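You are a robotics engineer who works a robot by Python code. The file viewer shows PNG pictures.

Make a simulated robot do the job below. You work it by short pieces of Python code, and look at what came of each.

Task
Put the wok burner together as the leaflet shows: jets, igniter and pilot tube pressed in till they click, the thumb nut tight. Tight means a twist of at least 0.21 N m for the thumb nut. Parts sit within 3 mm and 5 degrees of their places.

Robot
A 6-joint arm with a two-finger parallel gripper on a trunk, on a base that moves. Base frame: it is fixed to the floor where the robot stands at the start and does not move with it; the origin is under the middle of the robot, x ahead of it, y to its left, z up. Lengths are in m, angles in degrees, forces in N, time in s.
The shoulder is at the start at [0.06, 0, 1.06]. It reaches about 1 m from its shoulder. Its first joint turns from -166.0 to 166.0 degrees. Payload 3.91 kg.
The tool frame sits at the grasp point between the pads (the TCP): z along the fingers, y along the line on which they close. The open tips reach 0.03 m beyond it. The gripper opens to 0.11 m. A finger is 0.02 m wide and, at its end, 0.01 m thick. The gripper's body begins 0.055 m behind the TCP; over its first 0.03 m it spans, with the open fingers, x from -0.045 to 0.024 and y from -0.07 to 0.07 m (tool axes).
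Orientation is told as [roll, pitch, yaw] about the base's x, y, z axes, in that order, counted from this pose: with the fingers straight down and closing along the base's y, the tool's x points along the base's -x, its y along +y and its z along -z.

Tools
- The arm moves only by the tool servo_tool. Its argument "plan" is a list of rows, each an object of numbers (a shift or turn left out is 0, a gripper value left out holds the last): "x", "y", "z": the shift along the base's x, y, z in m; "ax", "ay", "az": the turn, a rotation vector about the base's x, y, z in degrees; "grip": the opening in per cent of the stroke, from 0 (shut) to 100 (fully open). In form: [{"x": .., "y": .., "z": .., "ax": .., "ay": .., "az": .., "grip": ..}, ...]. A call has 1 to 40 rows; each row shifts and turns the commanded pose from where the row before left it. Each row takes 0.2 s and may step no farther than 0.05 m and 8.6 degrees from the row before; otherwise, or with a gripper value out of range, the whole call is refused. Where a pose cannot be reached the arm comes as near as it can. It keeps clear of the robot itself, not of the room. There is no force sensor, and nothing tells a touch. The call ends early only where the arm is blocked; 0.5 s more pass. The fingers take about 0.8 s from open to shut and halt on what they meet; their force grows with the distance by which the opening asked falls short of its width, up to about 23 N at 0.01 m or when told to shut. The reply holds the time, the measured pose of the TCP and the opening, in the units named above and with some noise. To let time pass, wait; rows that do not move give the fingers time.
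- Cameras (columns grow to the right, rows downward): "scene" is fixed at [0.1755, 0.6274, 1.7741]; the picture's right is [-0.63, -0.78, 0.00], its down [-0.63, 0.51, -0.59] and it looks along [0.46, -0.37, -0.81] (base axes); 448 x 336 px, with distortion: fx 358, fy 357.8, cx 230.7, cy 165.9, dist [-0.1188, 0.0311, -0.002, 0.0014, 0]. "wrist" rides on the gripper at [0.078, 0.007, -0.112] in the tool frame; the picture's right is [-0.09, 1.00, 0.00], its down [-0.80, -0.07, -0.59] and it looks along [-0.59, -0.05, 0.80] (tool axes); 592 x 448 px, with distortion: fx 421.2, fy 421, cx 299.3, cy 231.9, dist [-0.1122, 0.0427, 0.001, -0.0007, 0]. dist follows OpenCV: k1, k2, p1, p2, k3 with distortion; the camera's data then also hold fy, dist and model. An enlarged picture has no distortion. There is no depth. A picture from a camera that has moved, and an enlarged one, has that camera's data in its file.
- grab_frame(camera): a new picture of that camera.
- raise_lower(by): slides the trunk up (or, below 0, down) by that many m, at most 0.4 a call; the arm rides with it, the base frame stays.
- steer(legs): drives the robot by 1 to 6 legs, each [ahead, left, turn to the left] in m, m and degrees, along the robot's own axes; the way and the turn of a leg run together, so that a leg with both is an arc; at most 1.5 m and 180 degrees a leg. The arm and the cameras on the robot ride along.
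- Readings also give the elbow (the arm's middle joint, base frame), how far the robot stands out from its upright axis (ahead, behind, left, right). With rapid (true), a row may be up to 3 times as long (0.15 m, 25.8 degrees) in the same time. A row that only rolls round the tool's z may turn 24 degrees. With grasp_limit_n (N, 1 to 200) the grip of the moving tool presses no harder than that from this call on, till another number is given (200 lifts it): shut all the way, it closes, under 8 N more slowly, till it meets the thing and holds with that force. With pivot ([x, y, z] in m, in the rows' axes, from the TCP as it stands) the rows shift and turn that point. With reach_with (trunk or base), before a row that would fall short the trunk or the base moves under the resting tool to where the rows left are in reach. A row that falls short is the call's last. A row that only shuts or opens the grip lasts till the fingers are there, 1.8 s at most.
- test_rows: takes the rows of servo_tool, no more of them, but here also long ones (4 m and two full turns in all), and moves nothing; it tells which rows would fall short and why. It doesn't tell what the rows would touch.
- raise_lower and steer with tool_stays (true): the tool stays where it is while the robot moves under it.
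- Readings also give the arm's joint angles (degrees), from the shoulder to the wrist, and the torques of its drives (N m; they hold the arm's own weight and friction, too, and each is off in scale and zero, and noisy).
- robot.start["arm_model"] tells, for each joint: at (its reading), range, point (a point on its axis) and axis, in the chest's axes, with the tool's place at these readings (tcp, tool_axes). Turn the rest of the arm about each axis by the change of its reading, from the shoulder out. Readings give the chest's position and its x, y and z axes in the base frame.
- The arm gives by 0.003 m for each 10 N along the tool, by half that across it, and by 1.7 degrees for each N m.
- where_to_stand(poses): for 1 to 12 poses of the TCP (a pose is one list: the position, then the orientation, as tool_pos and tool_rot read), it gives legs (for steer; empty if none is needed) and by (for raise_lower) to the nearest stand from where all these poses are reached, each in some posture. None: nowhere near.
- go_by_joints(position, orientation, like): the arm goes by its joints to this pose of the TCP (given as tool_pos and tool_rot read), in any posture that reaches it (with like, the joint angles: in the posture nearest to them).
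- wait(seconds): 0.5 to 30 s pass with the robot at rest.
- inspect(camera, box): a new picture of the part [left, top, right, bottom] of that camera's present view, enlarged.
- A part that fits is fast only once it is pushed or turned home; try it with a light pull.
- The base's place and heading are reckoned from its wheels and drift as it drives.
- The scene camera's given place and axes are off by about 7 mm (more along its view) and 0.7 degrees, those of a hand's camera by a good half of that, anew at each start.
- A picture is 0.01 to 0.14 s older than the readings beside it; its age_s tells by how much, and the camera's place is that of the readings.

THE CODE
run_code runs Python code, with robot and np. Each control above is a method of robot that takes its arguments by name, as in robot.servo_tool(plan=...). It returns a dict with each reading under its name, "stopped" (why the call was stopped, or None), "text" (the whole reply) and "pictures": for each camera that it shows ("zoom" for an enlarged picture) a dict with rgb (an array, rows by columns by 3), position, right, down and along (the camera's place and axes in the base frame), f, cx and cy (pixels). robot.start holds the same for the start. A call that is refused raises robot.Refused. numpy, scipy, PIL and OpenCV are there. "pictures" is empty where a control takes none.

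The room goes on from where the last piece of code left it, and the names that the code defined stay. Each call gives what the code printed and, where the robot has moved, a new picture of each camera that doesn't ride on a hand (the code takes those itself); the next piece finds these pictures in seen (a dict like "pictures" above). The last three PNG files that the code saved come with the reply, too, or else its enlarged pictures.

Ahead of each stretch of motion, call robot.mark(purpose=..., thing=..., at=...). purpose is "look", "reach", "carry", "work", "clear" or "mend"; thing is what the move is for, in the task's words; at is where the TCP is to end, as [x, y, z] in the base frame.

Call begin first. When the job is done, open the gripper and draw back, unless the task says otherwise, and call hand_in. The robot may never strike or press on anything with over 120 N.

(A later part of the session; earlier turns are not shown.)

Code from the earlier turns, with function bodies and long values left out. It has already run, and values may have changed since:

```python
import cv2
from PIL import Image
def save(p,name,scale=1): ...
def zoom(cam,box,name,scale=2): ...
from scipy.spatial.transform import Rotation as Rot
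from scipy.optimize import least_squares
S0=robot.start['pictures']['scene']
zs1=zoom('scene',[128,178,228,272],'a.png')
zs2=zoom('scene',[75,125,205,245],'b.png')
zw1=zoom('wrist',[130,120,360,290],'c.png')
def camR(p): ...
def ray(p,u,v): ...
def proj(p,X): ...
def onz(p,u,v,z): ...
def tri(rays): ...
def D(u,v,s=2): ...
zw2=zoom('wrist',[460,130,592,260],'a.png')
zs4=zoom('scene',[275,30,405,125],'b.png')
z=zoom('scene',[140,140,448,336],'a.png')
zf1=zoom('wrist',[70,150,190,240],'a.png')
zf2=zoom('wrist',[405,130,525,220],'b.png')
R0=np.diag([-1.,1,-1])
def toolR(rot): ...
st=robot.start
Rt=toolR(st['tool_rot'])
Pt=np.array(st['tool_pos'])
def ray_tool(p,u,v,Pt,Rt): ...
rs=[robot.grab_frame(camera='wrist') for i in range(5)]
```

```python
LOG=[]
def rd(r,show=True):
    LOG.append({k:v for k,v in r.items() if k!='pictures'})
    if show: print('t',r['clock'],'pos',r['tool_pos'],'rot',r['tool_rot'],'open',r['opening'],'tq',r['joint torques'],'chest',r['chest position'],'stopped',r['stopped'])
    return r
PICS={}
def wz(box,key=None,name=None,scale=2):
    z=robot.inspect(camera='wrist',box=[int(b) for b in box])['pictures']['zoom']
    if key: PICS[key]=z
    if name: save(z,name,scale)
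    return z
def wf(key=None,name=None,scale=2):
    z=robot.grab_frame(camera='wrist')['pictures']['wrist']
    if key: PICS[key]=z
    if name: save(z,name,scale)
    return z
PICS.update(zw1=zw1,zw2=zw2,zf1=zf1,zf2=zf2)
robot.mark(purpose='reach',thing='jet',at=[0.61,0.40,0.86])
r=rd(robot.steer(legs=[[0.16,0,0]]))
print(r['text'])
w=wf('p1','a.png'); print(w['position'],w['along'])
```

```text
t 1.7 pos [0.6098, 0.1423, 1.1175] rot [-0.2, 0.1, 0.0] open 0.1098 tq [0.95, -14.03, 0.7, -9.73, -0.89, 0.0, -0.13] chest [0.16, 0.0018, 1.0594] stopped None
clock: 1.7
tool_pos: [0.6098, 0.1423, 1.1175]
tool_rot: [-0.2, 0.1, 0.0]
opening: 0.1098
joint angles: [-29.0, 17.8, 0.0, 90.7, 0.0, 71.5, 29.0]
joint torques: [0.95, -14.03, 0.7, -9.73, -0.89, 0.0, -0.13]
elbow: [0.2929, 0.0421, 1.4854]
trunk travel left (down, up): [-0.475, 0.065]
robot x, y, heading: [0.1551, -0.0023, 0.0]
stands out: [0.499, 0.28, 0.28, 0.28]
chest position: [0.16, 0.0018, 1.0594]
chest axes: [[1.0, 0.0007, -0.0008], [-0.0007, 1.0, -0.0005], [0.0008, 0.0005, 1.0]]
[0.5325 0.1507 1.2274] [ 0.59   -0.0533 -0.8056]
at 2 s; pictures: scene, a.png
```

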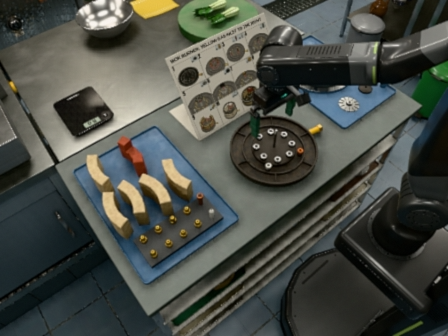

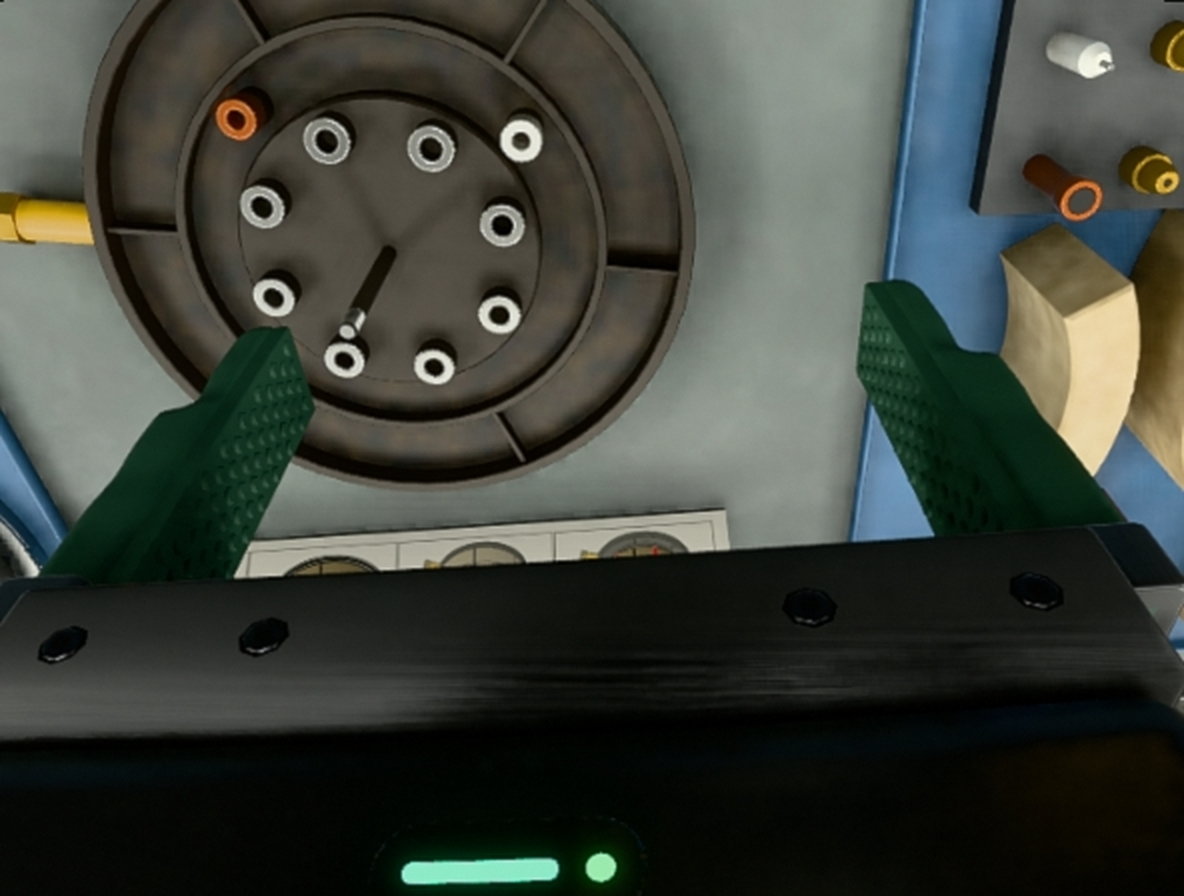

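```python
from scipy.ndimage import map_coordinates, gaussian_filter, gaussian_filter1d
def zoom_at(w,X,hw=49,cam='wrist'):
    u,v=proj(w,X)[0]; H,W=w['rgb'].shape[:2]; hh=hw*H/W
    u=min(max(u,hw),W-hw); v=min(max(v,hh),H-hh)
    return robot.inspect(camera=cam,box=[int(round(u-hw)),int(round(v-hh)),int(round(u+hw)),int(round(v+hh))])['pictures']['zoom']
def samp(p,X,img=None):
    uv=proj(p,X.reshape(-1,3)); img=p['rgb'].astype(float) if img is None else img
    if img.ndim==2: return map_coordinates(img,[uv[:,1],uv[:,0]],order=1,mode='nearest').reshape(X.shape[:-1])
    return np.stack([map_coordinates(img[...,c],[uv[:,1],uv[:,0]],order=1,mode='nearest') for c in range(3)],-1).reshape(X.shape[:-1]+(3,))
def topview(p,C,half,n=300):
    # image up = +x, right = -y
    a=np.linspace(half,-half,n); X=np.stack(np.broadcast_arrays(C[0]+a[:,None],C[1]+a[None,:],C[2]),-1)
    return samp(p,X).clip(0,255).astype(np.uint8)
def mosaic(ims,name,cols=4):
    h=max(i.shape[0] for i in ims); w=max(i.shape[1] for i in ims); rows=(len(ims)+cols-1)//cols
    M=np.zeros((rows*h,cols*w,3),np.uint8)
    for k,i in enumerate(ims): M[(k//cols)*h:(k//cols)*h+i.shape[0],(k%cols)*w:(k%cols)*w+i.shape[1]]=i
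    Image.fromarray(M).save(name)
sockpx={'ign':(521,141),'a':(502,225),'b':(431,148),'c':(327,141),'d':(263,206),'e':(274,297),'f':(344,360),'g':(434,367),'h':(499,315),'pil':(236,119)}
w=PICS['p1']; ims=[]
for k,uv in sockpx.items():
    X=onz(w,*D(*uv),0.847); z=zoom_at(w,X); PICS['p1_'+k]=z; ims.append(topview(z,X,0.015)); print(k,X)
mosaic(ims,'a.png')
PICS['p1_rack']=wz([494,5,592,115],name='b.png')
zs5=zoom('scene',[305,60,405,135],'c.png')
```

```text
ign [0.6307 0.1067 0.847 ]
a [0.6686 0.0925 0.847 ]
b [0.6299 0.0662 0.847 ]
c [0.6218 0.0202 0.847 ]
d [ 0.6479 -0.0179  0.847 ]
e [ 0.6939 -0.0267  0.847 ]
f [ 0.7326 -0.0006  0.847 ]
g [0.7411 0.0456 0.847 ]
h [0.7147 0.0839 0.847 ]
pil [ 0.6076 -0.0181  0.847 ]
at 2 s; pictures: a.png, b.png, c.png
```

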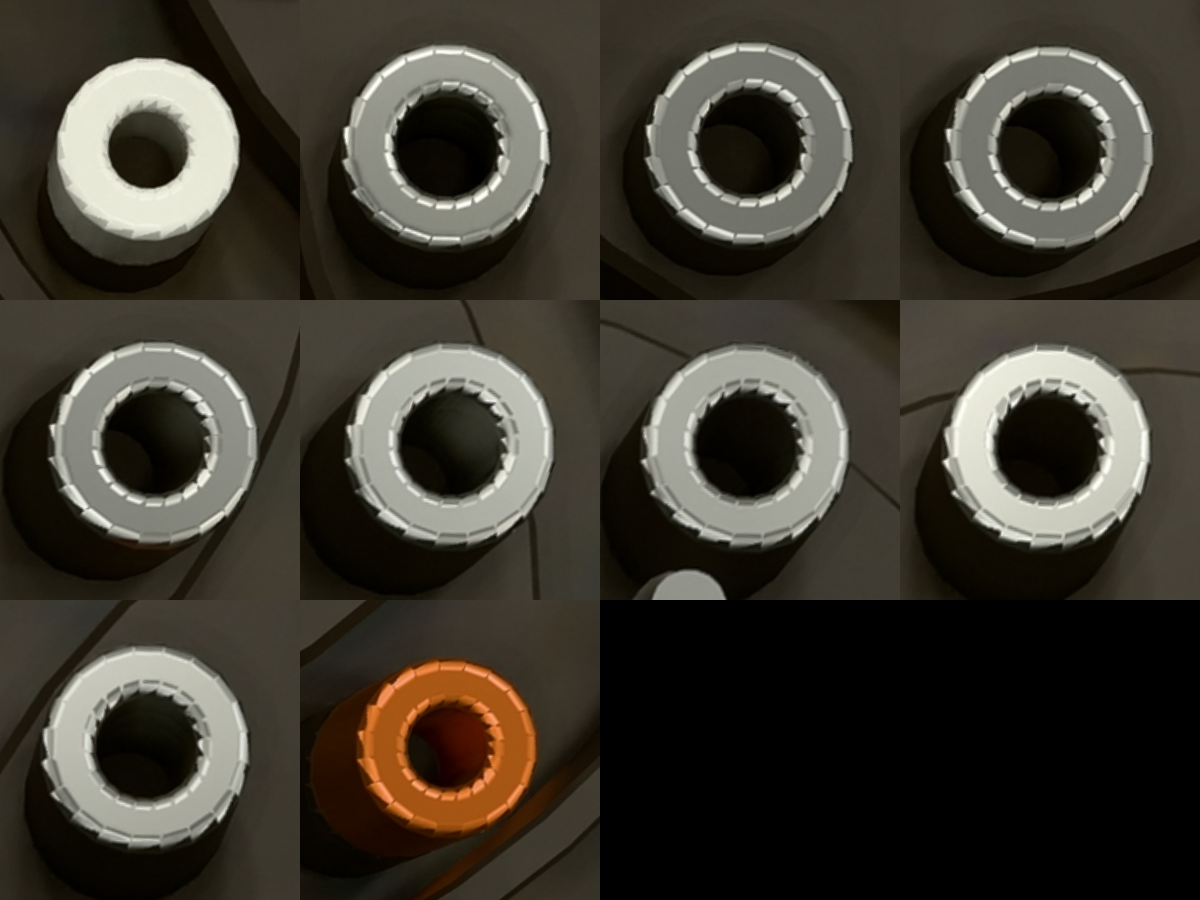

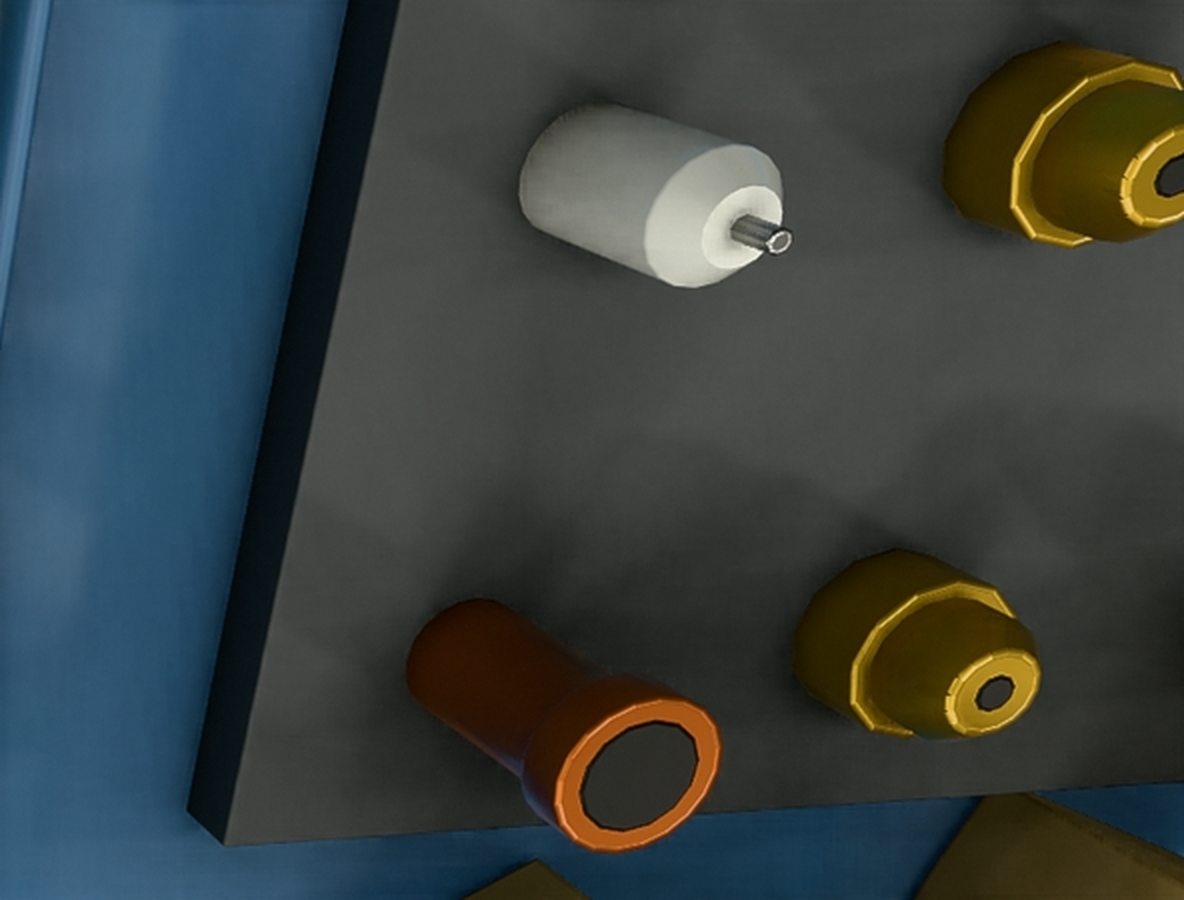

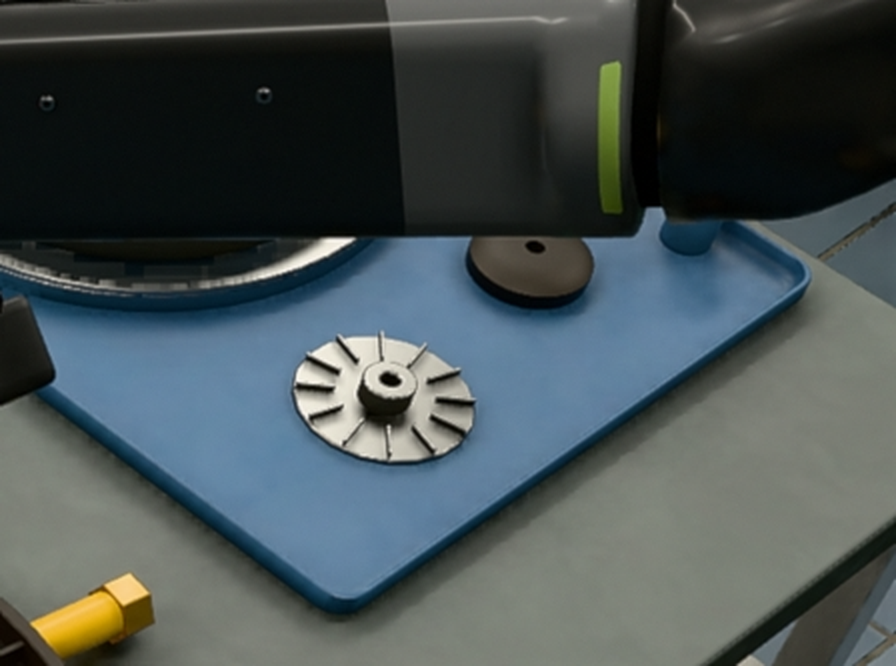

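```python
def fit_circle(p,C,r,win=0.002,sign=-1,angs=None,chan=None,iters=3,fixr=False,sig=0.00008,thr=None):
    # horizontal circle at height C[2]; edge with given sign of the outward gradient
    C=np.array(C,float).copy(); img=p['rgb'].astype(float)
    img=img.max(2) if chan is None else chan(img)
    if angs is None: angs=np.arange(0,360,4.)
    a=np.radians(angs); U=np.stack([np.cos(a),np.sin(a),0*a],1)
    H,W=img.shape
    for it in range(iters):
        step=0.00003; s=np.arange(-win,win,step)
        X=C+U[:,None,:]*(r+s)[None,:,None]
        uv=proj(p,X.reshape(-1,3)).reshape(len(a),-1,2)
        ok=((uv[...,0]>1)&(uv[...,0]<W-2)&(uv[...,1]>1)&(uv[...,1]<H-2)).all(1)
        I=samp(p,X,np.log(img+25))
        G=gaussian_filter1d(I,sig/step,axis=1,order=1,mode='nearest')
        G=np.abs(G) if sign==0 else sign*G
        j=G.argmax(1); g=G.max(1); ok&=(j>1)&(j<len(s)-2)&(g>0.25*np.median(g[ok]))
        P=X[np.arange(len(a)),j][ok,:2]
        f=(lambda q:np.hypot(*(P-q[:2]).T)-(r if fixr else q[2]))
        sol=least_squares(f,[C[0],C[1],r],loss='cauchy',f_scale=0.00012,x_scale=1e-3)
        C[:2]=sol.x[:2]
        if not fixr: r=sol.x[2]
        win=max(win*0.6,0.0006)
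    res=f(sol.x)
    return C,r,np.median(np.abs(res)),int((np.abs(res)<0.0003).sum())
def drawc(im,C0,half,C,r,col=(255,0,0)):
    n=im.shape[0]; sc=(n-1)/(2*half)
    u=(C0[1]-C[1]+half)*sc; v=(C0[0]-C[0]+half)*sc
    im=np.ascontiguousarray(im); cv2.circle(im,(int(u*16),int(v*16)),int(r*sc*16),col,1,cv2.LINE_AA,4); return im
SK1={}; ims=[]
for k,uv in sockpx.items():
    X=onz(PICS['p1'],*D(*uv),0.847); z=PICS['p1_'+k]
    C,r,e,n=fit_circle(z,X,0.0103 if len(k)==1 else 0.009,0.0015)
    Ci,ri,ei,ni=fit_circle(z,C,0.0052 if len(k)==1 else 0.004,0.001,sign=1)
    SK1[k]=C; print(k,C,round(r*1e3,2),round(e*1e3,3),n,'inner',(Ci-C)*1e3,round(ri*1e3,2),ni)
    ims.append(drawc(drawc(topview(z,X,0.015),X,0.015,C,r),X,0.015,Ci,ri,(0,255,0)))
mosaic(ims,'a.png')
P=np.array([SK1[k] for k in 'abcdefgh']); c=P.mean(0); print(c,np.linalg.norm(P-c,axis=1),np.degrees(np.arctan2(*(P-c)[:,1::-1].T)))

CMD={'p':np.array([0.6098,0.1415,1.1175]),'R':Rot.identity(),'g':100.}
def path_rows(pts,rots=None,grips=None,v=0.2,w=35.,blend=0.03,nmin=2,ease=True):
    # pts: waypoints after the present one; rots: Rotation per waypoint; grips: list of (fraction, value)
    P=[CMD['p']]+[np.array(q,float) for q in pts]
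    dense=[P[0]]; marks=[0]
    for i in range(1,len(P)):
        if i<len(P)-1:
            a,b,c=P[i-1],P[i],P[i+1]; la,lc=np.linalg.norm(a-b),np.linalg.norm(c-b)
            bl=blend[i-1] if hasattr(blend,'__len__') else blend
            s=b+(a-b)/max(la,1e-9)*min(bl,la*(1.0 if i==1 else .5)); e=b+(c-b)/max(lc,1e-9)*min(bl,lc*(1.0 if i==len(P)-2 else .5))
            T=np.linspace(0,1,21)
            for t in T: dense.append((1-t)**2*s+2*t*(1-t)*b+t*t*e)
            marks.append(len(dense)-11)
        else: dense.append(P[i]); marks.append(len(dense)-1)
    dense=np.array(dense); L=np.r_[0,np.cumsum(np.linalg.norm(np.diff(dense,axis=0),axis=1)+1e-9)]
    Rs=[CMD['R']]
    for i in range(len(pts)): Rs.append(Rs[-1] if rots is None or rots[i] is None else rots[i])
    Lm=L[marks]
    # common parameter: time needed at speeds v and w
    segT=[max((Lm[i+1]-Lm[i])/v,np.degrees((Rs[i+1]*Rs[i].inv()).magnitude())/w,1e-6) for i in range(len(pts))]
    Tm=np.r_[0,np.cumsum(segT)]; T=Tm[-1]
    ta=0.4 if ease else 0.
    n=max(nmin,int(np.ceil((T+ta)/0.2-1e-6))); TT=n*0.2; ta=min(ta,TT/2)
    def prof(t):
        if ta==0: return t/TT
        vm=1/(TT-ta)
        if t<ta: return .5*vm*t*t/ta
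        if t>TT-ta: return 1-.5*vm*(TT-t)**2/ta
        return vm*(t-ta/2)
    rows=[]; p0,Rp=CMD['p'],CMD['R']; g=CMD['g']
    for k in range(1,n+1):
        tau=prof(k*0.2)*T; i=min(np.searchsorted(Tm,tau,side='right')-1,len(pts)-1); fr=min(1,(tau-Tm[i])/segT[i])
        l=Lm[i]+fr*(Lm[i+1]-Lm[i]); p=np.array([np.interp(l,L,dense[:,c]) for c in range(3)])
        Rk=Rot.from_rotvec((Rs[i+1]*Rs[i].inv()).as_rotvec()*fr)*Rs[i]
        d=p-p0; a=np.degrees((Rk*Rp.inv()).as_rotvec())
        row=dict(x=float(d[0]),y=float(d[1]),z=float(d[2]))
        if np.abs(a).max()>1e-6: row.update(ax=float(a[0]),ay=float(a[1]),az=float(a[2]))
        if grips:
            for f0,val in grips:
                if (k-1)/n>=f0-1e-9: g=val
            row['grip']=float(g)
        rows.append(row); p0,Rp=p,Rk
    return rows
def run(rows,show=True,**kw):
    r=robot.servo_tool(plan=rows,**kw)
    for w_ in rows:
        CMD['p']=CMD['p']+np.array([w_.get(k,0) for k in 'xyz'])
        CMD['R']=Rot.from_rotvec(np.radians([w_.get(k,0) for k in ('ax','ay','az')]))*CMD['R']
        if 'grip' in w_: CMD['g']=w_['grip']
    r['cmd']=CMD['p'].copy(); r['cmdR']=CMD['R'].as_euler('xyz',degrees=True); rd(r,False)
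    if show: print('t',r['clock'],'cmd',CMD['p'],'dev mm',np.round((np.array(r['tool_pos'])-CMD['p'])*1e3,1),'rot',r['tool_rot'],'open',r['opening'],'tq',r['joint torques'],'chest z',r['chest position'][2],'stop',r['stopped'])
    if r['stopped']: print(r['text'])
    return r
def go(pts,show=True,kw={},**k): return run(path_rows(pts,**k),show,**kw)
rows=path_rows([[0.61,0.40,0.99]],grips=[(0,40)])
for x in rows: print(x)
print(robot.test_rows(plan=rows)['text'])
```

```text
ign [0.6308 0.1069 0.847 ] 9.17 0.028 90 inner [-0.0171  0.0179  0.    ] 3.94 90
a [0.669  0.0927 0.847 ] 10.13 0.038 84 inner [0.2205 0.0472 0.    ] 5.32 78
b [0.6305 0.0661 0.847 ] 10.14 0.056 83 inner [-0.0006  0.0074  0.    ] 5.48 76
c [0.622  0.0201 0.847 ] 10.16 0.06 85 inner [0.0068 0.0013 0.    ] 5.48 76
d [ 0.6486 -0.0185  0.847 ] 10.16 0.056 85 inner [ 0.0285 -0.0099  0.    ] 5.45 75
e [ 0.6945 -0.0269  0.847 ] 10.16 0.054 85 inner [ 0.0445 -0.0568  0.    ] 5.39 77
f [ 0.733  -0.0003  0.847 ] 10.15 0.06 74 inner [ 0.0552 -0.0797  0.    ] 5.38 79
g [0.7415 0.0457 0.847 ] 10.17 0.085 72 inner [0.1489 0.0677 0.    ] 5.28 71
h [0.715  0.0843 0.847 ] 10.16 0.06 83 inner [0.1895 0.0041 0.    ] 5.29 75
pil [ 0.6079 -0.0181  0.847 ] 8.64 0.061 85 inner [ 0.1689 -0.1313  0.    ] 4.37 79
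[0.6818 0.0329 0.847 ] [0.0612 0.0611 0.0611 0.0612 0.0612 0.0611 0.0611 0.0612] [ 102.0156  147.035  -167.9025 -122.8694  -78.0116  -32.9748   12.1305   57.0871]
{'x': 6.249999999985434e-06, 'y': 0.008078124999999992, 'z': -0.003984374999999929, 'grip': 40.0}
{'x': 1.8750000000067324e-05, 'y': 0.024234375000000002, 'z': -0.011953125000000009, 'grip': 40.0}
{'x': 2.4999999999941735e-05, 'y': 0.03231250000000002, 'z': -0.01593750000000016, 'grip': 40.0}
{'x': 2.5000000000052758e-05, 'y': 0.03231250000000002, 'z': -0.015937499999999938, 'grip': 40.0}
{'x': 2.4999999999941735e-05, 'y': 0.03231250000000002, 'z': -0.015937499999999938, 'grip': 40.0}
{'x': 2.5000000000052758e-05, 'y': 0.032312499999999966, 'z': -0.015937499999999938, 'grip': 40.0}
{'x': 2.4999999999941735e-05, 'y': 0.03231250000000008, 'z': -0.01593750000000016, 'grip': 40.0}
{'x': 2.5000000000052758e-05, 'y': 0.032312499999999966, 'z': -0.015937499999999938, 'grip': 40.0}
{'x': 1.87499999999563e-05, 'y': 0.02423437500000003, 'z': -0.011953124999999898, 'grip': 40.0}
{'x': 6.249999999985434e-06, 'y': 0.008078124999999936, 'z': -0.00398437500000004, 'grip': 40.0}
every row is in reach
at 2 s; pictures: scene, a.png
```

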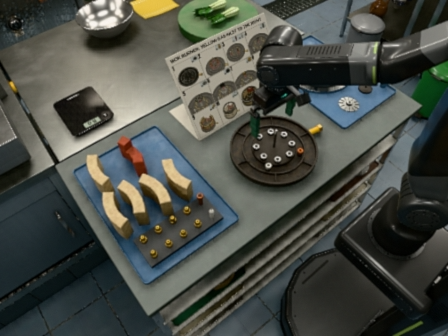

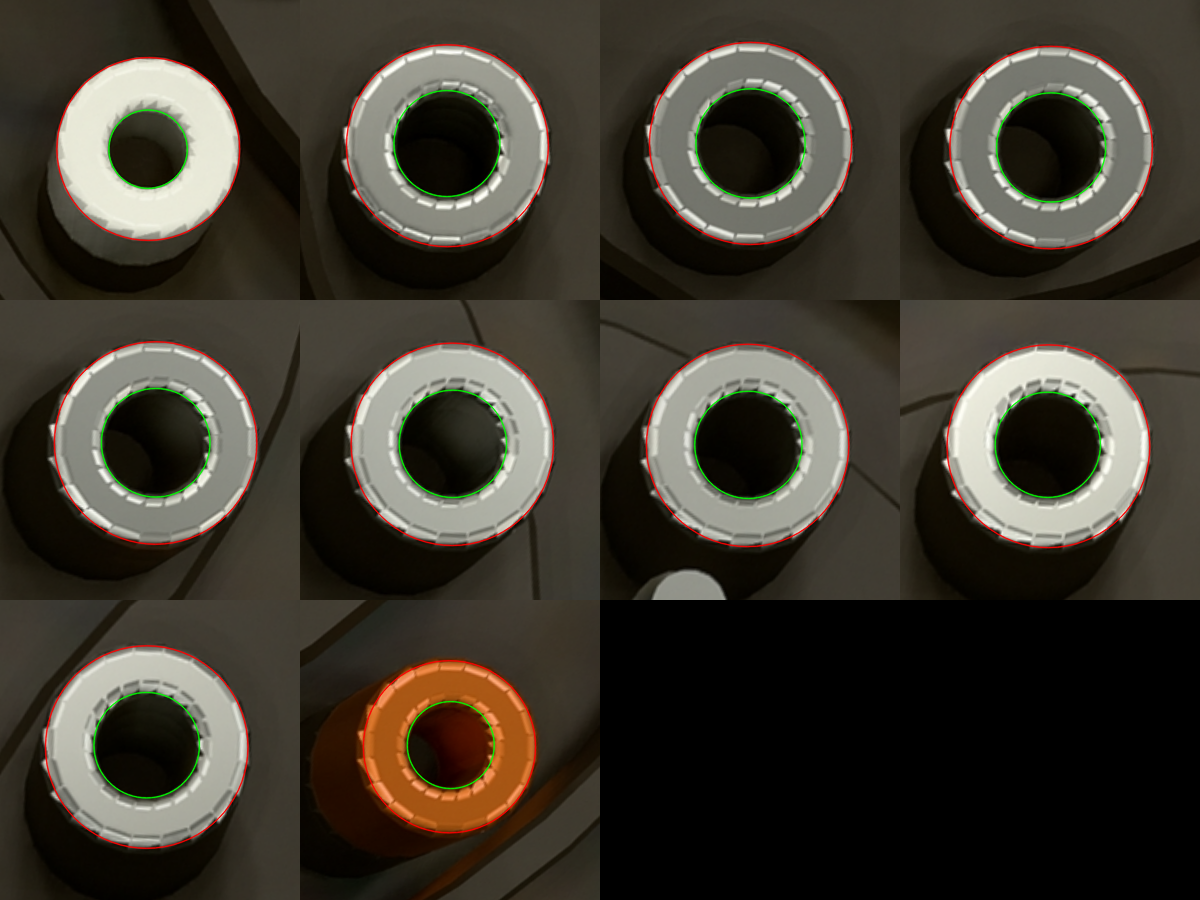

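```python
robot.mark(purpose='reach',thing='jet',at=[0.61,0.403,0.86])
r=go([[0.61,0.402,0.985]],grips=[(0,40)])
w=wf('p2','a.png'); print(w['position'],w['along'],w['right'])
```

```text
t 4.9 cmd [0.61  0.402 0.985] dev mm [-0.8  1.2  0.1] rot [-0.3, 0.1, 0.0] open 0.0438 tq [0.65, -23.88, 0.71, -8.47, -0.83, -0.07, -0.11] chest z 1.0604 stop None
[0.5318 0.4098 1.0957] [ 0.5897 -0.0562 -0.8056] [ 0.0875  0.9961 -0.0054]
at 5 s; pictures: scene, a.png
```

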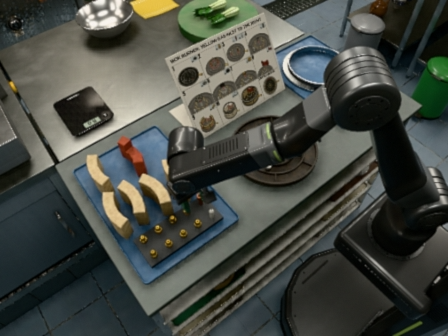

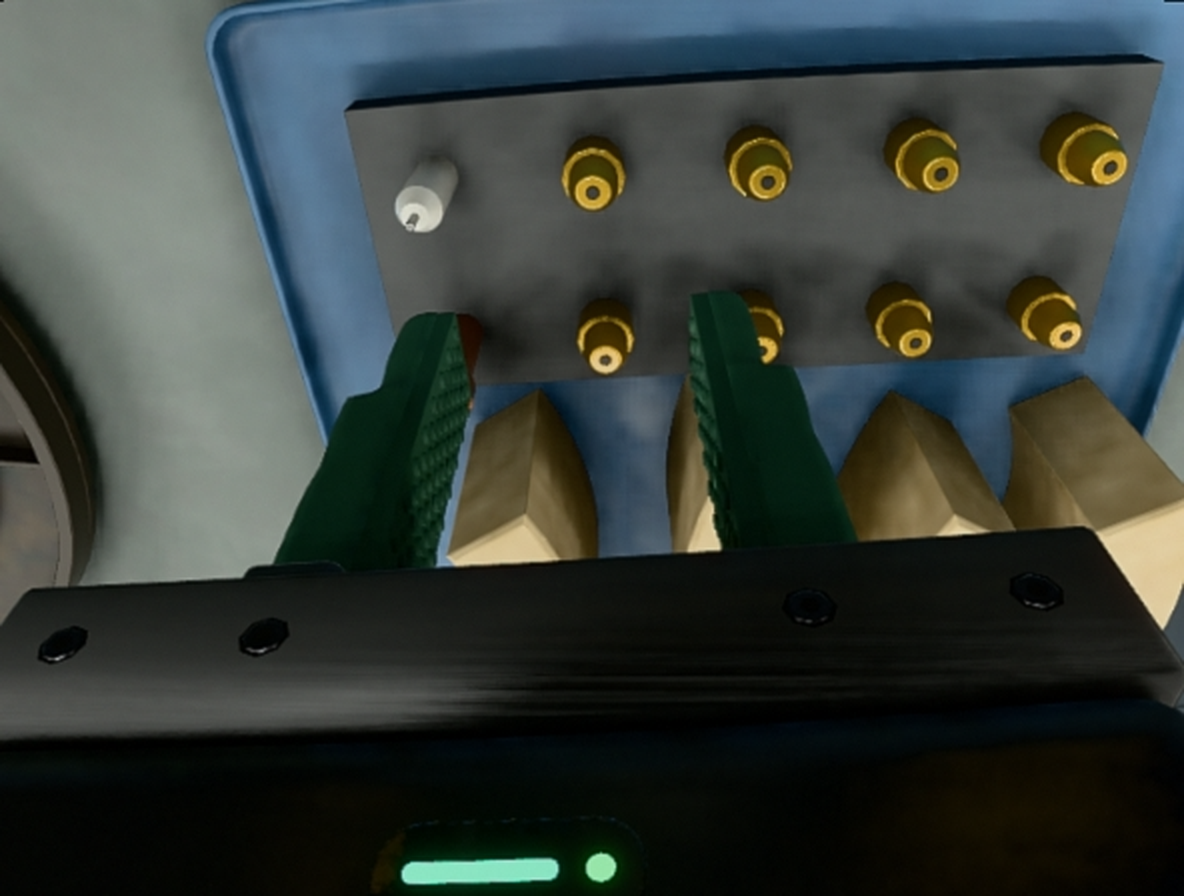

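```python
w=PICS['p2']
jetpx={'n1':(593,192),'n2':(767,182),'n3':(941,174),'n4':(1110,168),'f1':(605,360),'f3':(915,343),'f4':(1067,336)}
ims=[]; J2={}
for k,uv in jetpx.items():
    X=onz(w,*D(*uv),0.854); z=zoom_at(w,X); PICS['p2_'+k]=z
    C,r_,e,n=fit_circle(z,X,0.002,0.0012,sign=1)
    Co,ro,eo,no=fit_circle(z,C,0.0052,0.001,sign=-1)
    J2[k]=C; print(k,C,round(r_*1e3,2),n,'outer',(Co-C)*1e3,round(ro*1e3,2),no)
    ims.append(drawc(drawc(topview(z,X,0.02),X,0.02,C,r_),X,0.02,Co,ro,(0,255,0)))
X=onz(w,*D(411,226),0.871); z=zoom_at(w,X); PICS['p2_ign']=z; ims.append(topview(z,X,0.02))
mosaic(ims,'a.png')
PICS['p2_fl']=wz([175,145,273,219],name='b.png'); PICS['p2_fr']=wz([315,135,413,209],name='c.png')
```

```text
n1 [0.611  0.3998 0.854 ] 2.11 90 outer [-0.1285  0.0222  0.    ] 5.16 88
n2 [0.6119 0.4506 0.854 ] 2.12 90 outer [-0.1261 -0.0717  0.    ] 5.16 82
n3 [0.6127 0.5014 0.854 ] 2.11 90 outer [-0.1376 -0.1606  0.    ] 5.17 76
n4 [0.6135 0.5522 0.854 ] 2.11 90 outer [-0.1734 -0.3006  0.    ] 5.15 80
f1 [0.6669 0.3989 0.854 ] 2.1 90 outer [-0.1931  0.0232  0.    ] 5.19 87
f3 [0.6685 0.5005 0.854 ] 2.1 90 outer [-0.1772 -0.1367  0.    ] 5.2 84
f4 [0.6693 0.5512 0.854 ] 2.1 90 outer [-0.2179 -0.2335  0.    ] 5.19 75
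at 5 s; pictures: a.png, b.png, c.png
```

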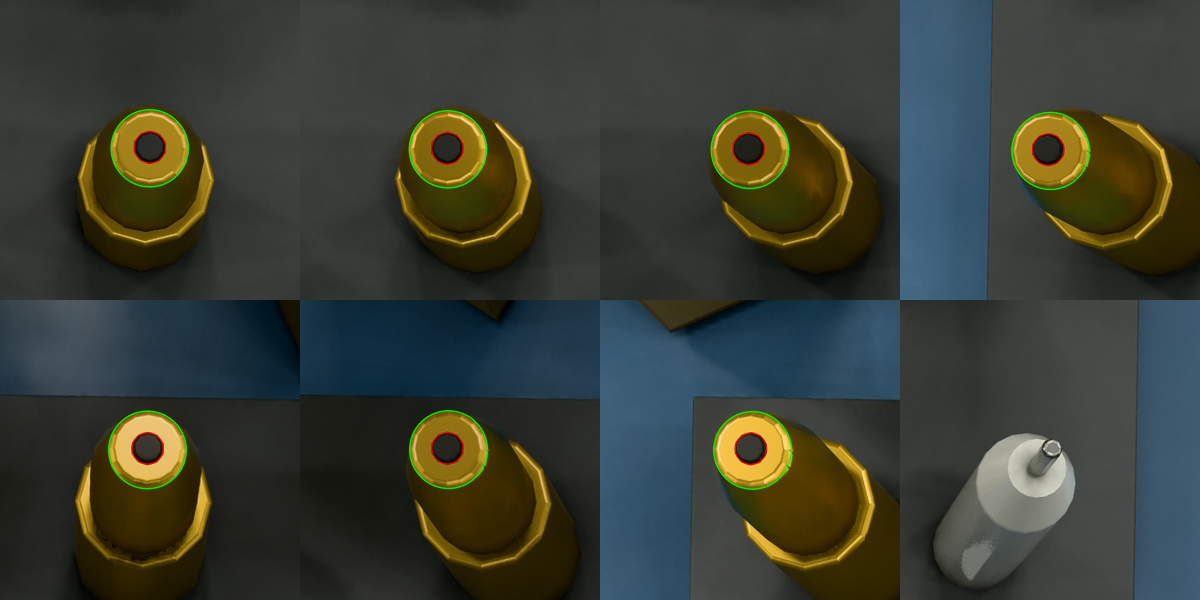

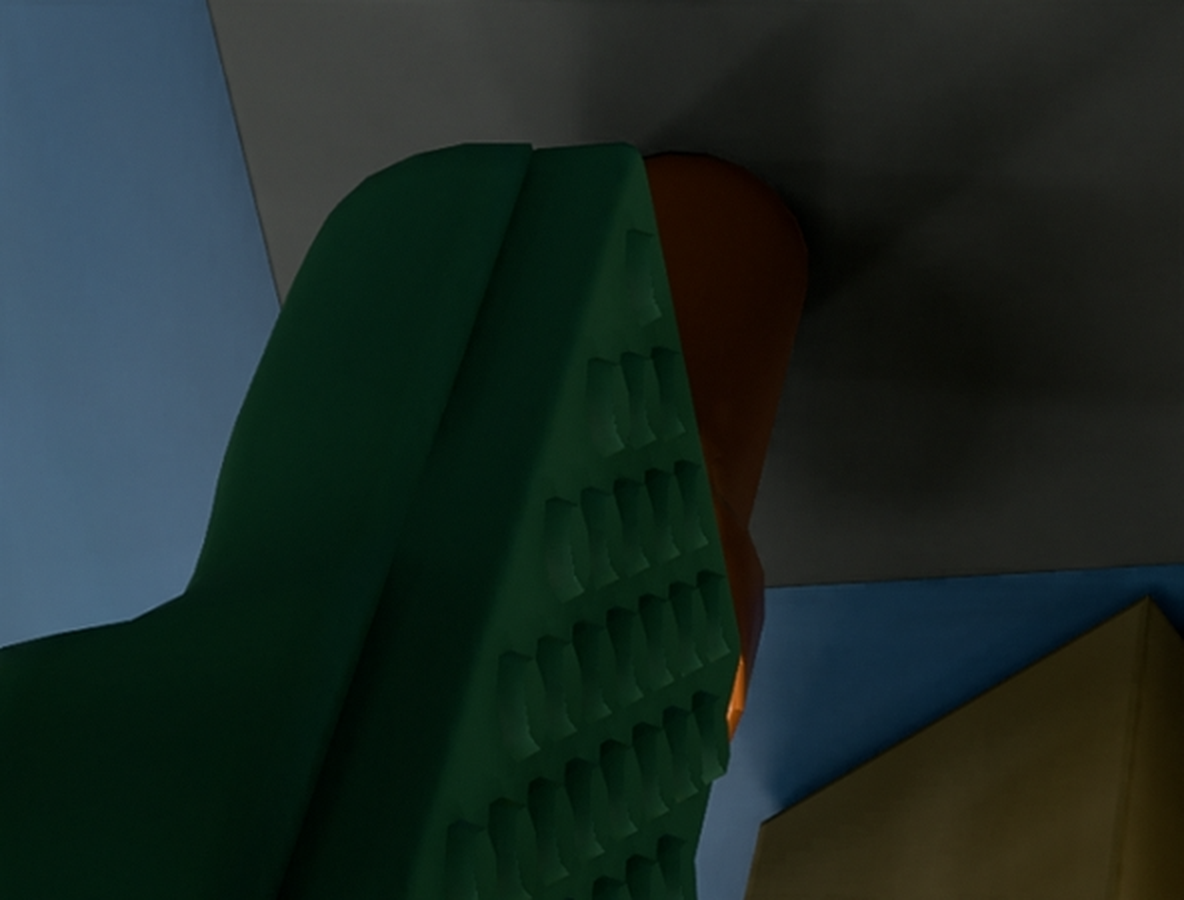

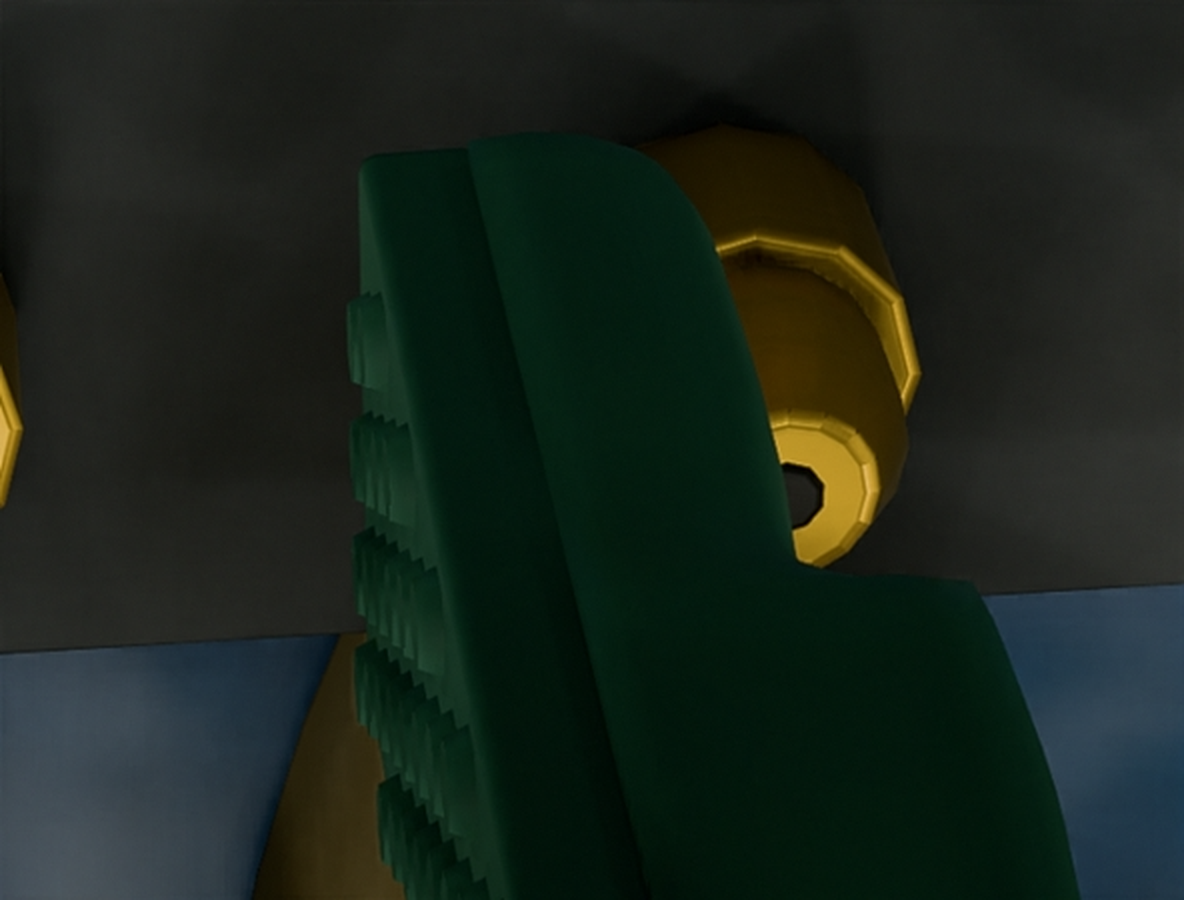

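```python
# nominal mount
Rc_nom=np.array([[-0.0879,0.9961,0.0],[-0.8013,-0.0705,-0.594],[-0.5917,-0.0523,0.8044]])
U_,_,V_=np.linalg.svd(Rc_nom); Rc_nom=U_@V_
tc_nom=np.array([0.078,0.007,-0.112])
for key,r_ in (('zw1',robot.start),('p1',LOG[0]),('p2',LOG[1])):
    p=PICS[key]; Rt=toolR(r_['tool_rot']); print(key,Rt.T@(p['position']-np.array(r_['tool_pos'])),np.degrees(Rot.from_matrix(camR(p)@Rt@Rc_nom.T).as_rotvec()))
def nrm(p,uv): u,v=D(*uv); return np.array([(u-p['cx'])/p['f'],(v-p['cy'])/p['f']])
o1,o2=0.1098,0.0438
FOBS=[('F1',-1,o1,nrm(zf1,(662,159))),('F1',1,o1,nrm(zf2,(356,135))),('F1',-1,o2,nrm(PICS['p2_fl'],(532,149))),('F1',1,o2,nrm(PICS['p2_fr'],(469,147))),
('F2',-1,o1,nrm(zf1,(746,155))),('F2',1,o1,nrm(zf2,(267,144))),('F2',-1,o2,nrm(PICS['p2_fl'],(640,143))),('F2',1,o2,nrm(PICS['p2_fr'],(359,156))),
('F3',-1,o1,nrm(zf1,(875,537))),('F3',1,o1,nrm(zf2,(219,562))),('F3',-1,o2,nrm(PICS['p2_fl'],(742,652))),
('F4',-1,o1,nrm(zf1,(108,558))),('F4',1,o1,nrm(zf2,(905,468))),('F4',1,o2,nrm(PICS['p2_fr'],(975,582)))]
LOBS=[(-1,o1,nrm(zf1,(410,515))),(1,o1,nrm(zf2,(565,447))),(-1,o2,nrm(PICS['p2_fl'],(395,548))),(1,o2,nrm(PICS['p2_fr'],(572,585)))]
def fres(q):
    Rc=Rot.from_rotvec(q[:3]).as_matrix()@Rc_nom; tc=tc_nom+q[3:6]
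    hw,yp,y1=q[6:9]
    F={'F1':(hw,y1,0.03),'F2':(hw,yp,0.03),'F3':(-hw,yp,0.03),'F4':tuple(q[9:12])}
    out=[]
    for k,s,o,n in FOBS:
        x,y,z=F[k]; c=Rc@(np.array([x,s*(o/2+y),z])-tc); out+=list((c[:2]/c[2]-n)/0.0007)
    for s,o,n in LOBS:
        a=np.array([hw,s*(o/2+y1),0.03])-tc; nn=Rc@np.cross(a,[0,0,1.]); d=np.r_[n,1]; out.append(nn@d/np.linalg.norm(nn)/np.linalg.norm(d)/0.001)
    out+=list(q[:3]/np.radians(0.4))+list(q[3:6]/0.004)
    return np.array(out)
sol=least_squares(fres,np.r_[np.zeros(6),0.0095,0.0005,0.004,0.01,0.018,0.005],x_scale=1e-3)
cov=np.linalg.inv(sol.jac.T@sol.jac)
print('rot deg',np.degrees(sol.x[:3]),np.degrees(np.sqrt(np.diag(cov))[:3])); print('dt mm',sol.x[3:6]*1e3,np.sqrt(np.diag(cov))[3:6]*1e3); print(sol.x[6:]*1e3); print(sol.fun)
```

```text
zw1 [ 0.0767  0.0079 -0.1102] [-0.0088 -0.0778 -0.0575]
p1 [ 0.0775  0.008  -0.1098] [-0.0369 -0.1005 -0.0584]
p2 [ 0.0776  0.006  -0.1105] [-0.0466 -0.0134  0.0136]
rot deg [-0.1326 -0.0781  0.3573] [0.2504 0.128  0.0379]
dt mm [ 0.0313  4.153  -3.6354] [0.6542 0.3886 0.441 ]
[ 9.5143  0.3811  3.8714  9.6179 14.2757  0.8976]
[-0.0796  0.2494 -0.0581  0.9177  0.0824 -0.1654  0.0269  0.1231 -0.4843 -0.5483  0.0806  0.0433  0.1008 -0.7558 -0.3855 -0.071   0.1808  2.4061  0.1496
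 -1.3066  0.1293 -1.0616  0.227  -0.4471  0.413   0.3297 -0.1568  0.0649 -0.5944  0.7358  0.734  -0.4722 -0.3314 -0.1953  0.8933  0.0078  1.0382 -0.9089]
at 5 s; pictures: none, as the robot has not moved
```

```python
Rc_true=Rot.from_rotvec(sol.x[:3]).as_matrix()@Rc_nom; tc_true=tc_nom+sol.x[3:6]
tc_giv=np.array([0.0773,0.0073,-0.1102]); Rc_giv=Rot.from_rotvec(np.radians([-0.03,-0.06,-0.03])).as_matrix()@Rc_nom
def toolpose(p):
    Rt=camR(p).T@Rc_giv; U_,_,V_=np.linalg.svd(Rt); Rt=U_@V_
    return np.array(p['position'])-Rt@tc_giv,Rt
def withpose(p,Pt,Rt):
    q=dict(p); R=Rc_true@Rt.T; q['position']=Pt+Rt@tc_true; q['right'],q['down'],q['along']=R; q['Pt']=Pt; q['Rt']=Rt; return q
def corr(p): return withpose(p,*toolpose(p))
a=corr(PICS['p1_rack']); b=corr(PICS['p2_f1'])
X=onz(a,*D(995,692),0.858); Ca,*_=fit_circle(a,X,0.002,0.001,sign=1); print(Ca,_)
X=onz(b,*proj(PICS['p2_f1'],J2['f1'])[0],0.858); Cb,*_=fit_circle(b,X,0.002,0.001,sign=1); print(Cb,_)
print(tri([ray(a,*proj(a,Ca)[0]),ray(b,*proj(b,Cb)[0])]))
print('ign',tri([ray(a,*D(781,240)),ray(corr(PICS['p2']),*D(410.5,226.5))]))
print('corner',tri([ray(corr(zw2),*D(263,222)),ray(corr(PICS['p2']),*D(346,110))]))
print('n1',tri([ray(corr(zw2),*D(792,404)),ray(corr(PICS['p2']),*D(593,192))]))
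save(PICS['p2_n3'],'a.png',2); save(PICS['p2_n1'],'b.png',2)
```

```text
[0.6648 0.4055 0.858 ] [np.float64(0.0020560174084103752), np.float64(2.9827819002319804e-05), 90]
[0.6664 0.4026 0.858 ] [np.float64(0.002111255217601531), np.float64(2.9924174987217174e-05), 90]
(array([0.6636, 0.4027, 0.8624]), [np.float64(0.0003206237005193485), np.float64(0.00032062370051925753)])
ign (array([0.6079, 0.3535, 0.8796]), [np.float64(0.00020325498628683805), np.float64(0.00020325498628669193)])
corner (array([0.5853, 0.3281, 0.8323]), [np.float64(7.089862636616522e-05), np.float64(7.089862636597254e-05)])
n1 (array([0.6092, 0.4034, 0.8595]), [np.float64(0.0002290810025089062), np.float64(0.00022908100250877602)])
at 5 s; pictures: a.png, b.png
```

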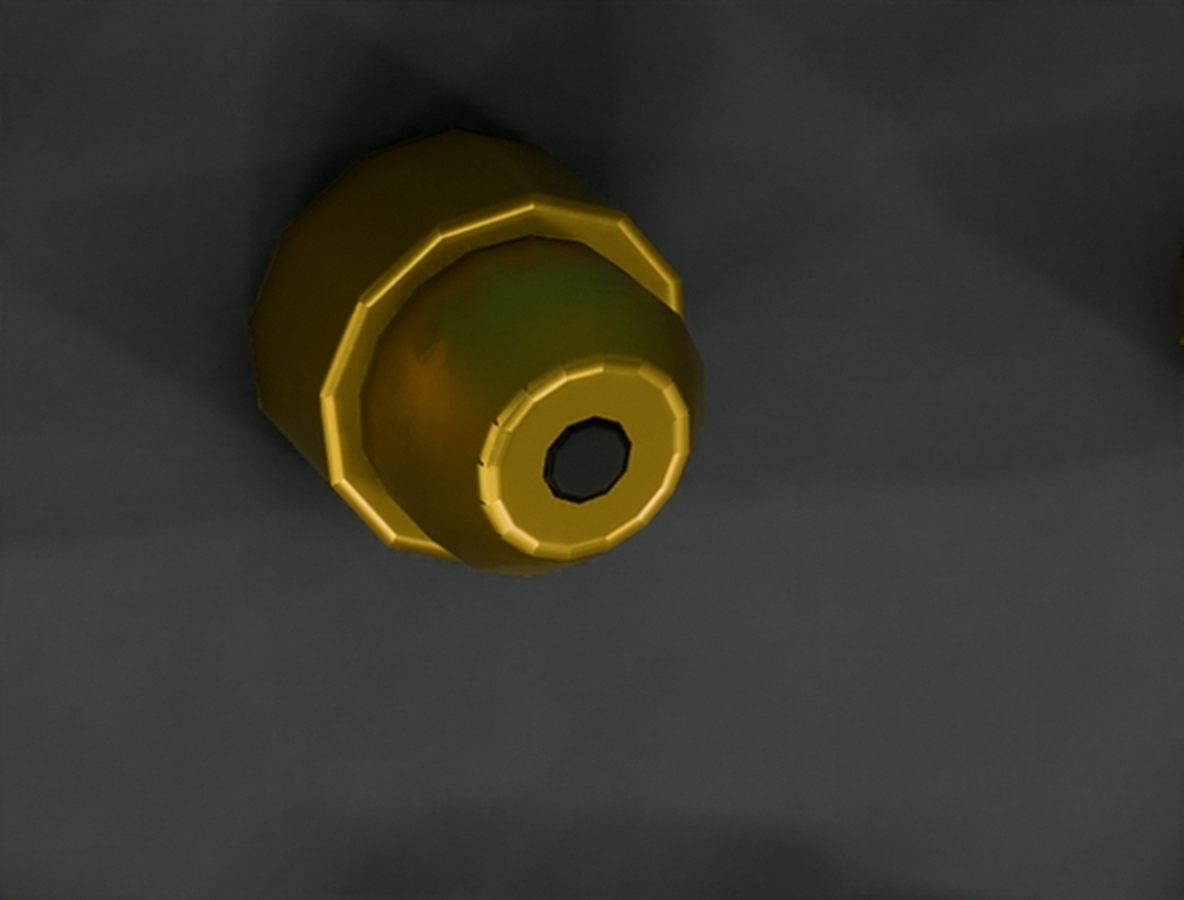

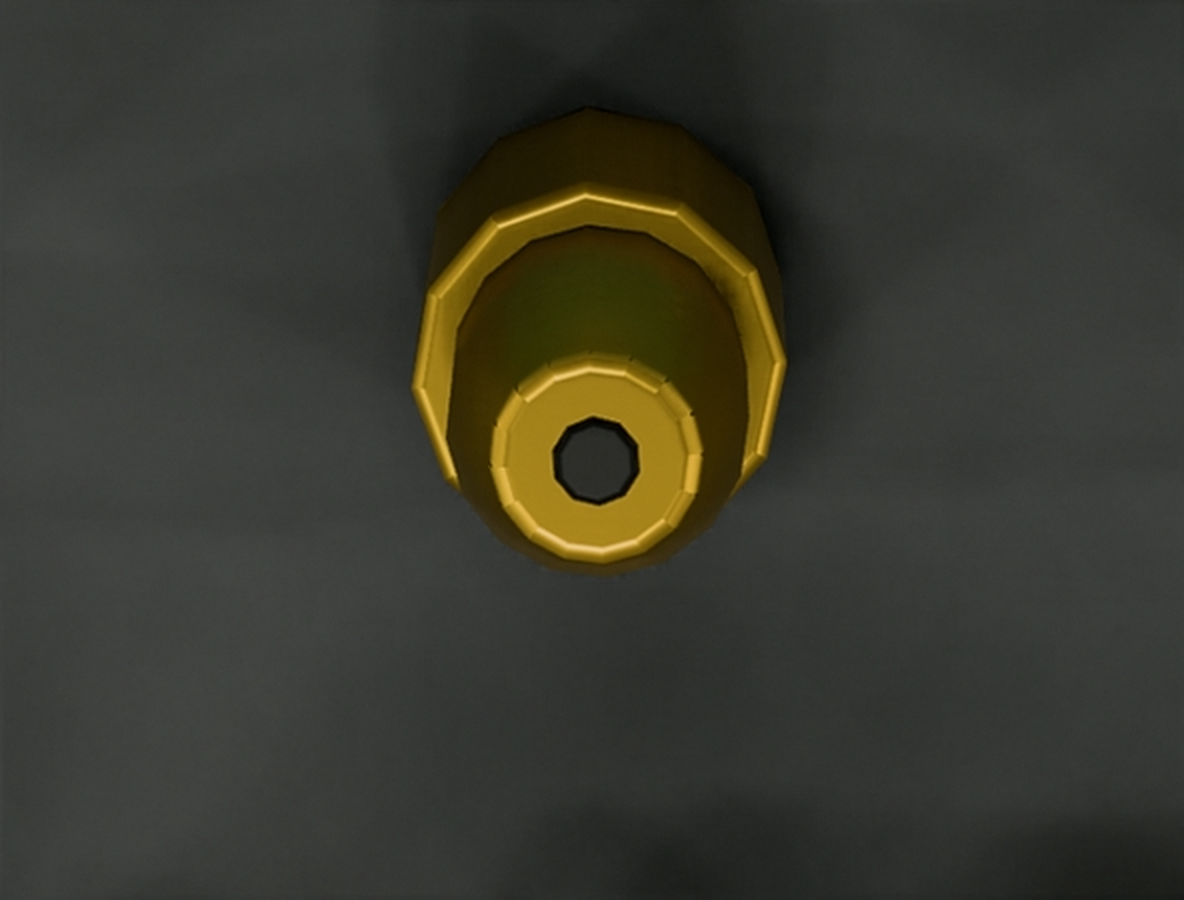

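```python
r=go([[0.609,0.403,0.903]],v=0.12)
w=wf('p3','a.png'); wc=corr(w); print(wc['Pt'],Rot.from_matrix(wc['Rt']@R0).as_euler('xyz',degrees=True))
def jet_top(w,X,key=None,r0=0.00208):
    z=corr(zoom_at(corr(w),X)) 
    if key: PICS[key]=z
    C,r_,e,n=fit_circle(z,X,r0,0.0018,sign=1,iters=4); return z,C,r_,n
for k in ('n1','n2','n3','n4','f1','f3','f4'):
    b=corr(PICS['p2_'+k]); uv=proj(PICS['p2_'+k],J2[k])[0]; X=onz(b,*uv,0.8625)
    z,C,r_,n=jet_top(w,X,'p3_'+k)
    print(k,X,C,round(r_*1e3,3),n,tri([ray(b,*uv),ray(z,*proj(z,C)[0])])) if n>60 else print(k,'not seen',n)
save(PICS['p3_n1'],'b.png',2)
```

```text
t 6.4 cmd [0.609 0.403 0.903] dev mm [-0.5  1.6 -0.5] rot [-0.3, 0.1, 0.0] open 0.0438 tq [0.0, -25.52, 0.71, -6.97, -0.75, -0.08, -0.07] chest z 1.0604 stop None
[0.6078 0.4041 0.9033] [-0.2681  0.2368  0.0112]
n1 [0.6088 0.4034 0.8625] [0.6092 0.4045 0.8625] 2.1 90 (array([0.6084, 0.404 , 0.8639]), [np.float64(0.0005563615188732904), np.float64(0.0005563615188732466)])
n2 [0.6093 0.4535 0.8625] [0.6097 0.4548 0.8625] 2.099 90 (array([0.6075, 0.4532, 0.8672]), [np.float64(0.000484924476928777), np.float64(0.0004849244769287288)])
n3 [0.6098 0.5035 0.8625] [0.6102 0.5051 0.8625] 2.093 90 (array([0.6077, 0.5017, 0.868 ]), [np.float64(0.00036057328601753793), np.float64(0.00036057328601763855)])
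numpy/_core/fromnumeric.py:3860: RuntimeWarning: Mean of empty slice.
  return _methods._mean(a, axis=axis, dtype=dtype,
numpy/_core/_methods.py:144: RuntimeWarning: invalid value encountered in scalar divide
  ret = ret.dtype.type(ret / rcount)
n4 not seen 0
f1 [0.6639 0.4028 0.8625] [0.6644 0.4038 0.8625] 2.101 90 (array([0.6632, 0.4034, 0.8638]), [np.float64(0.0005434855508974546), np.float64(0.0005434855508975374)])
f3 [0.6647 0.5029 0.8625] [0.6653 0.5043 0.8625] 2.091 90 (array([0.6625, 0.5019, 0.866 ]), [np.float64(0.00043130884217521795), np.float64(0.0004313088421751607)])
f4 not seen 0
at 6 s; pictures: scene, a.png, b.png
```

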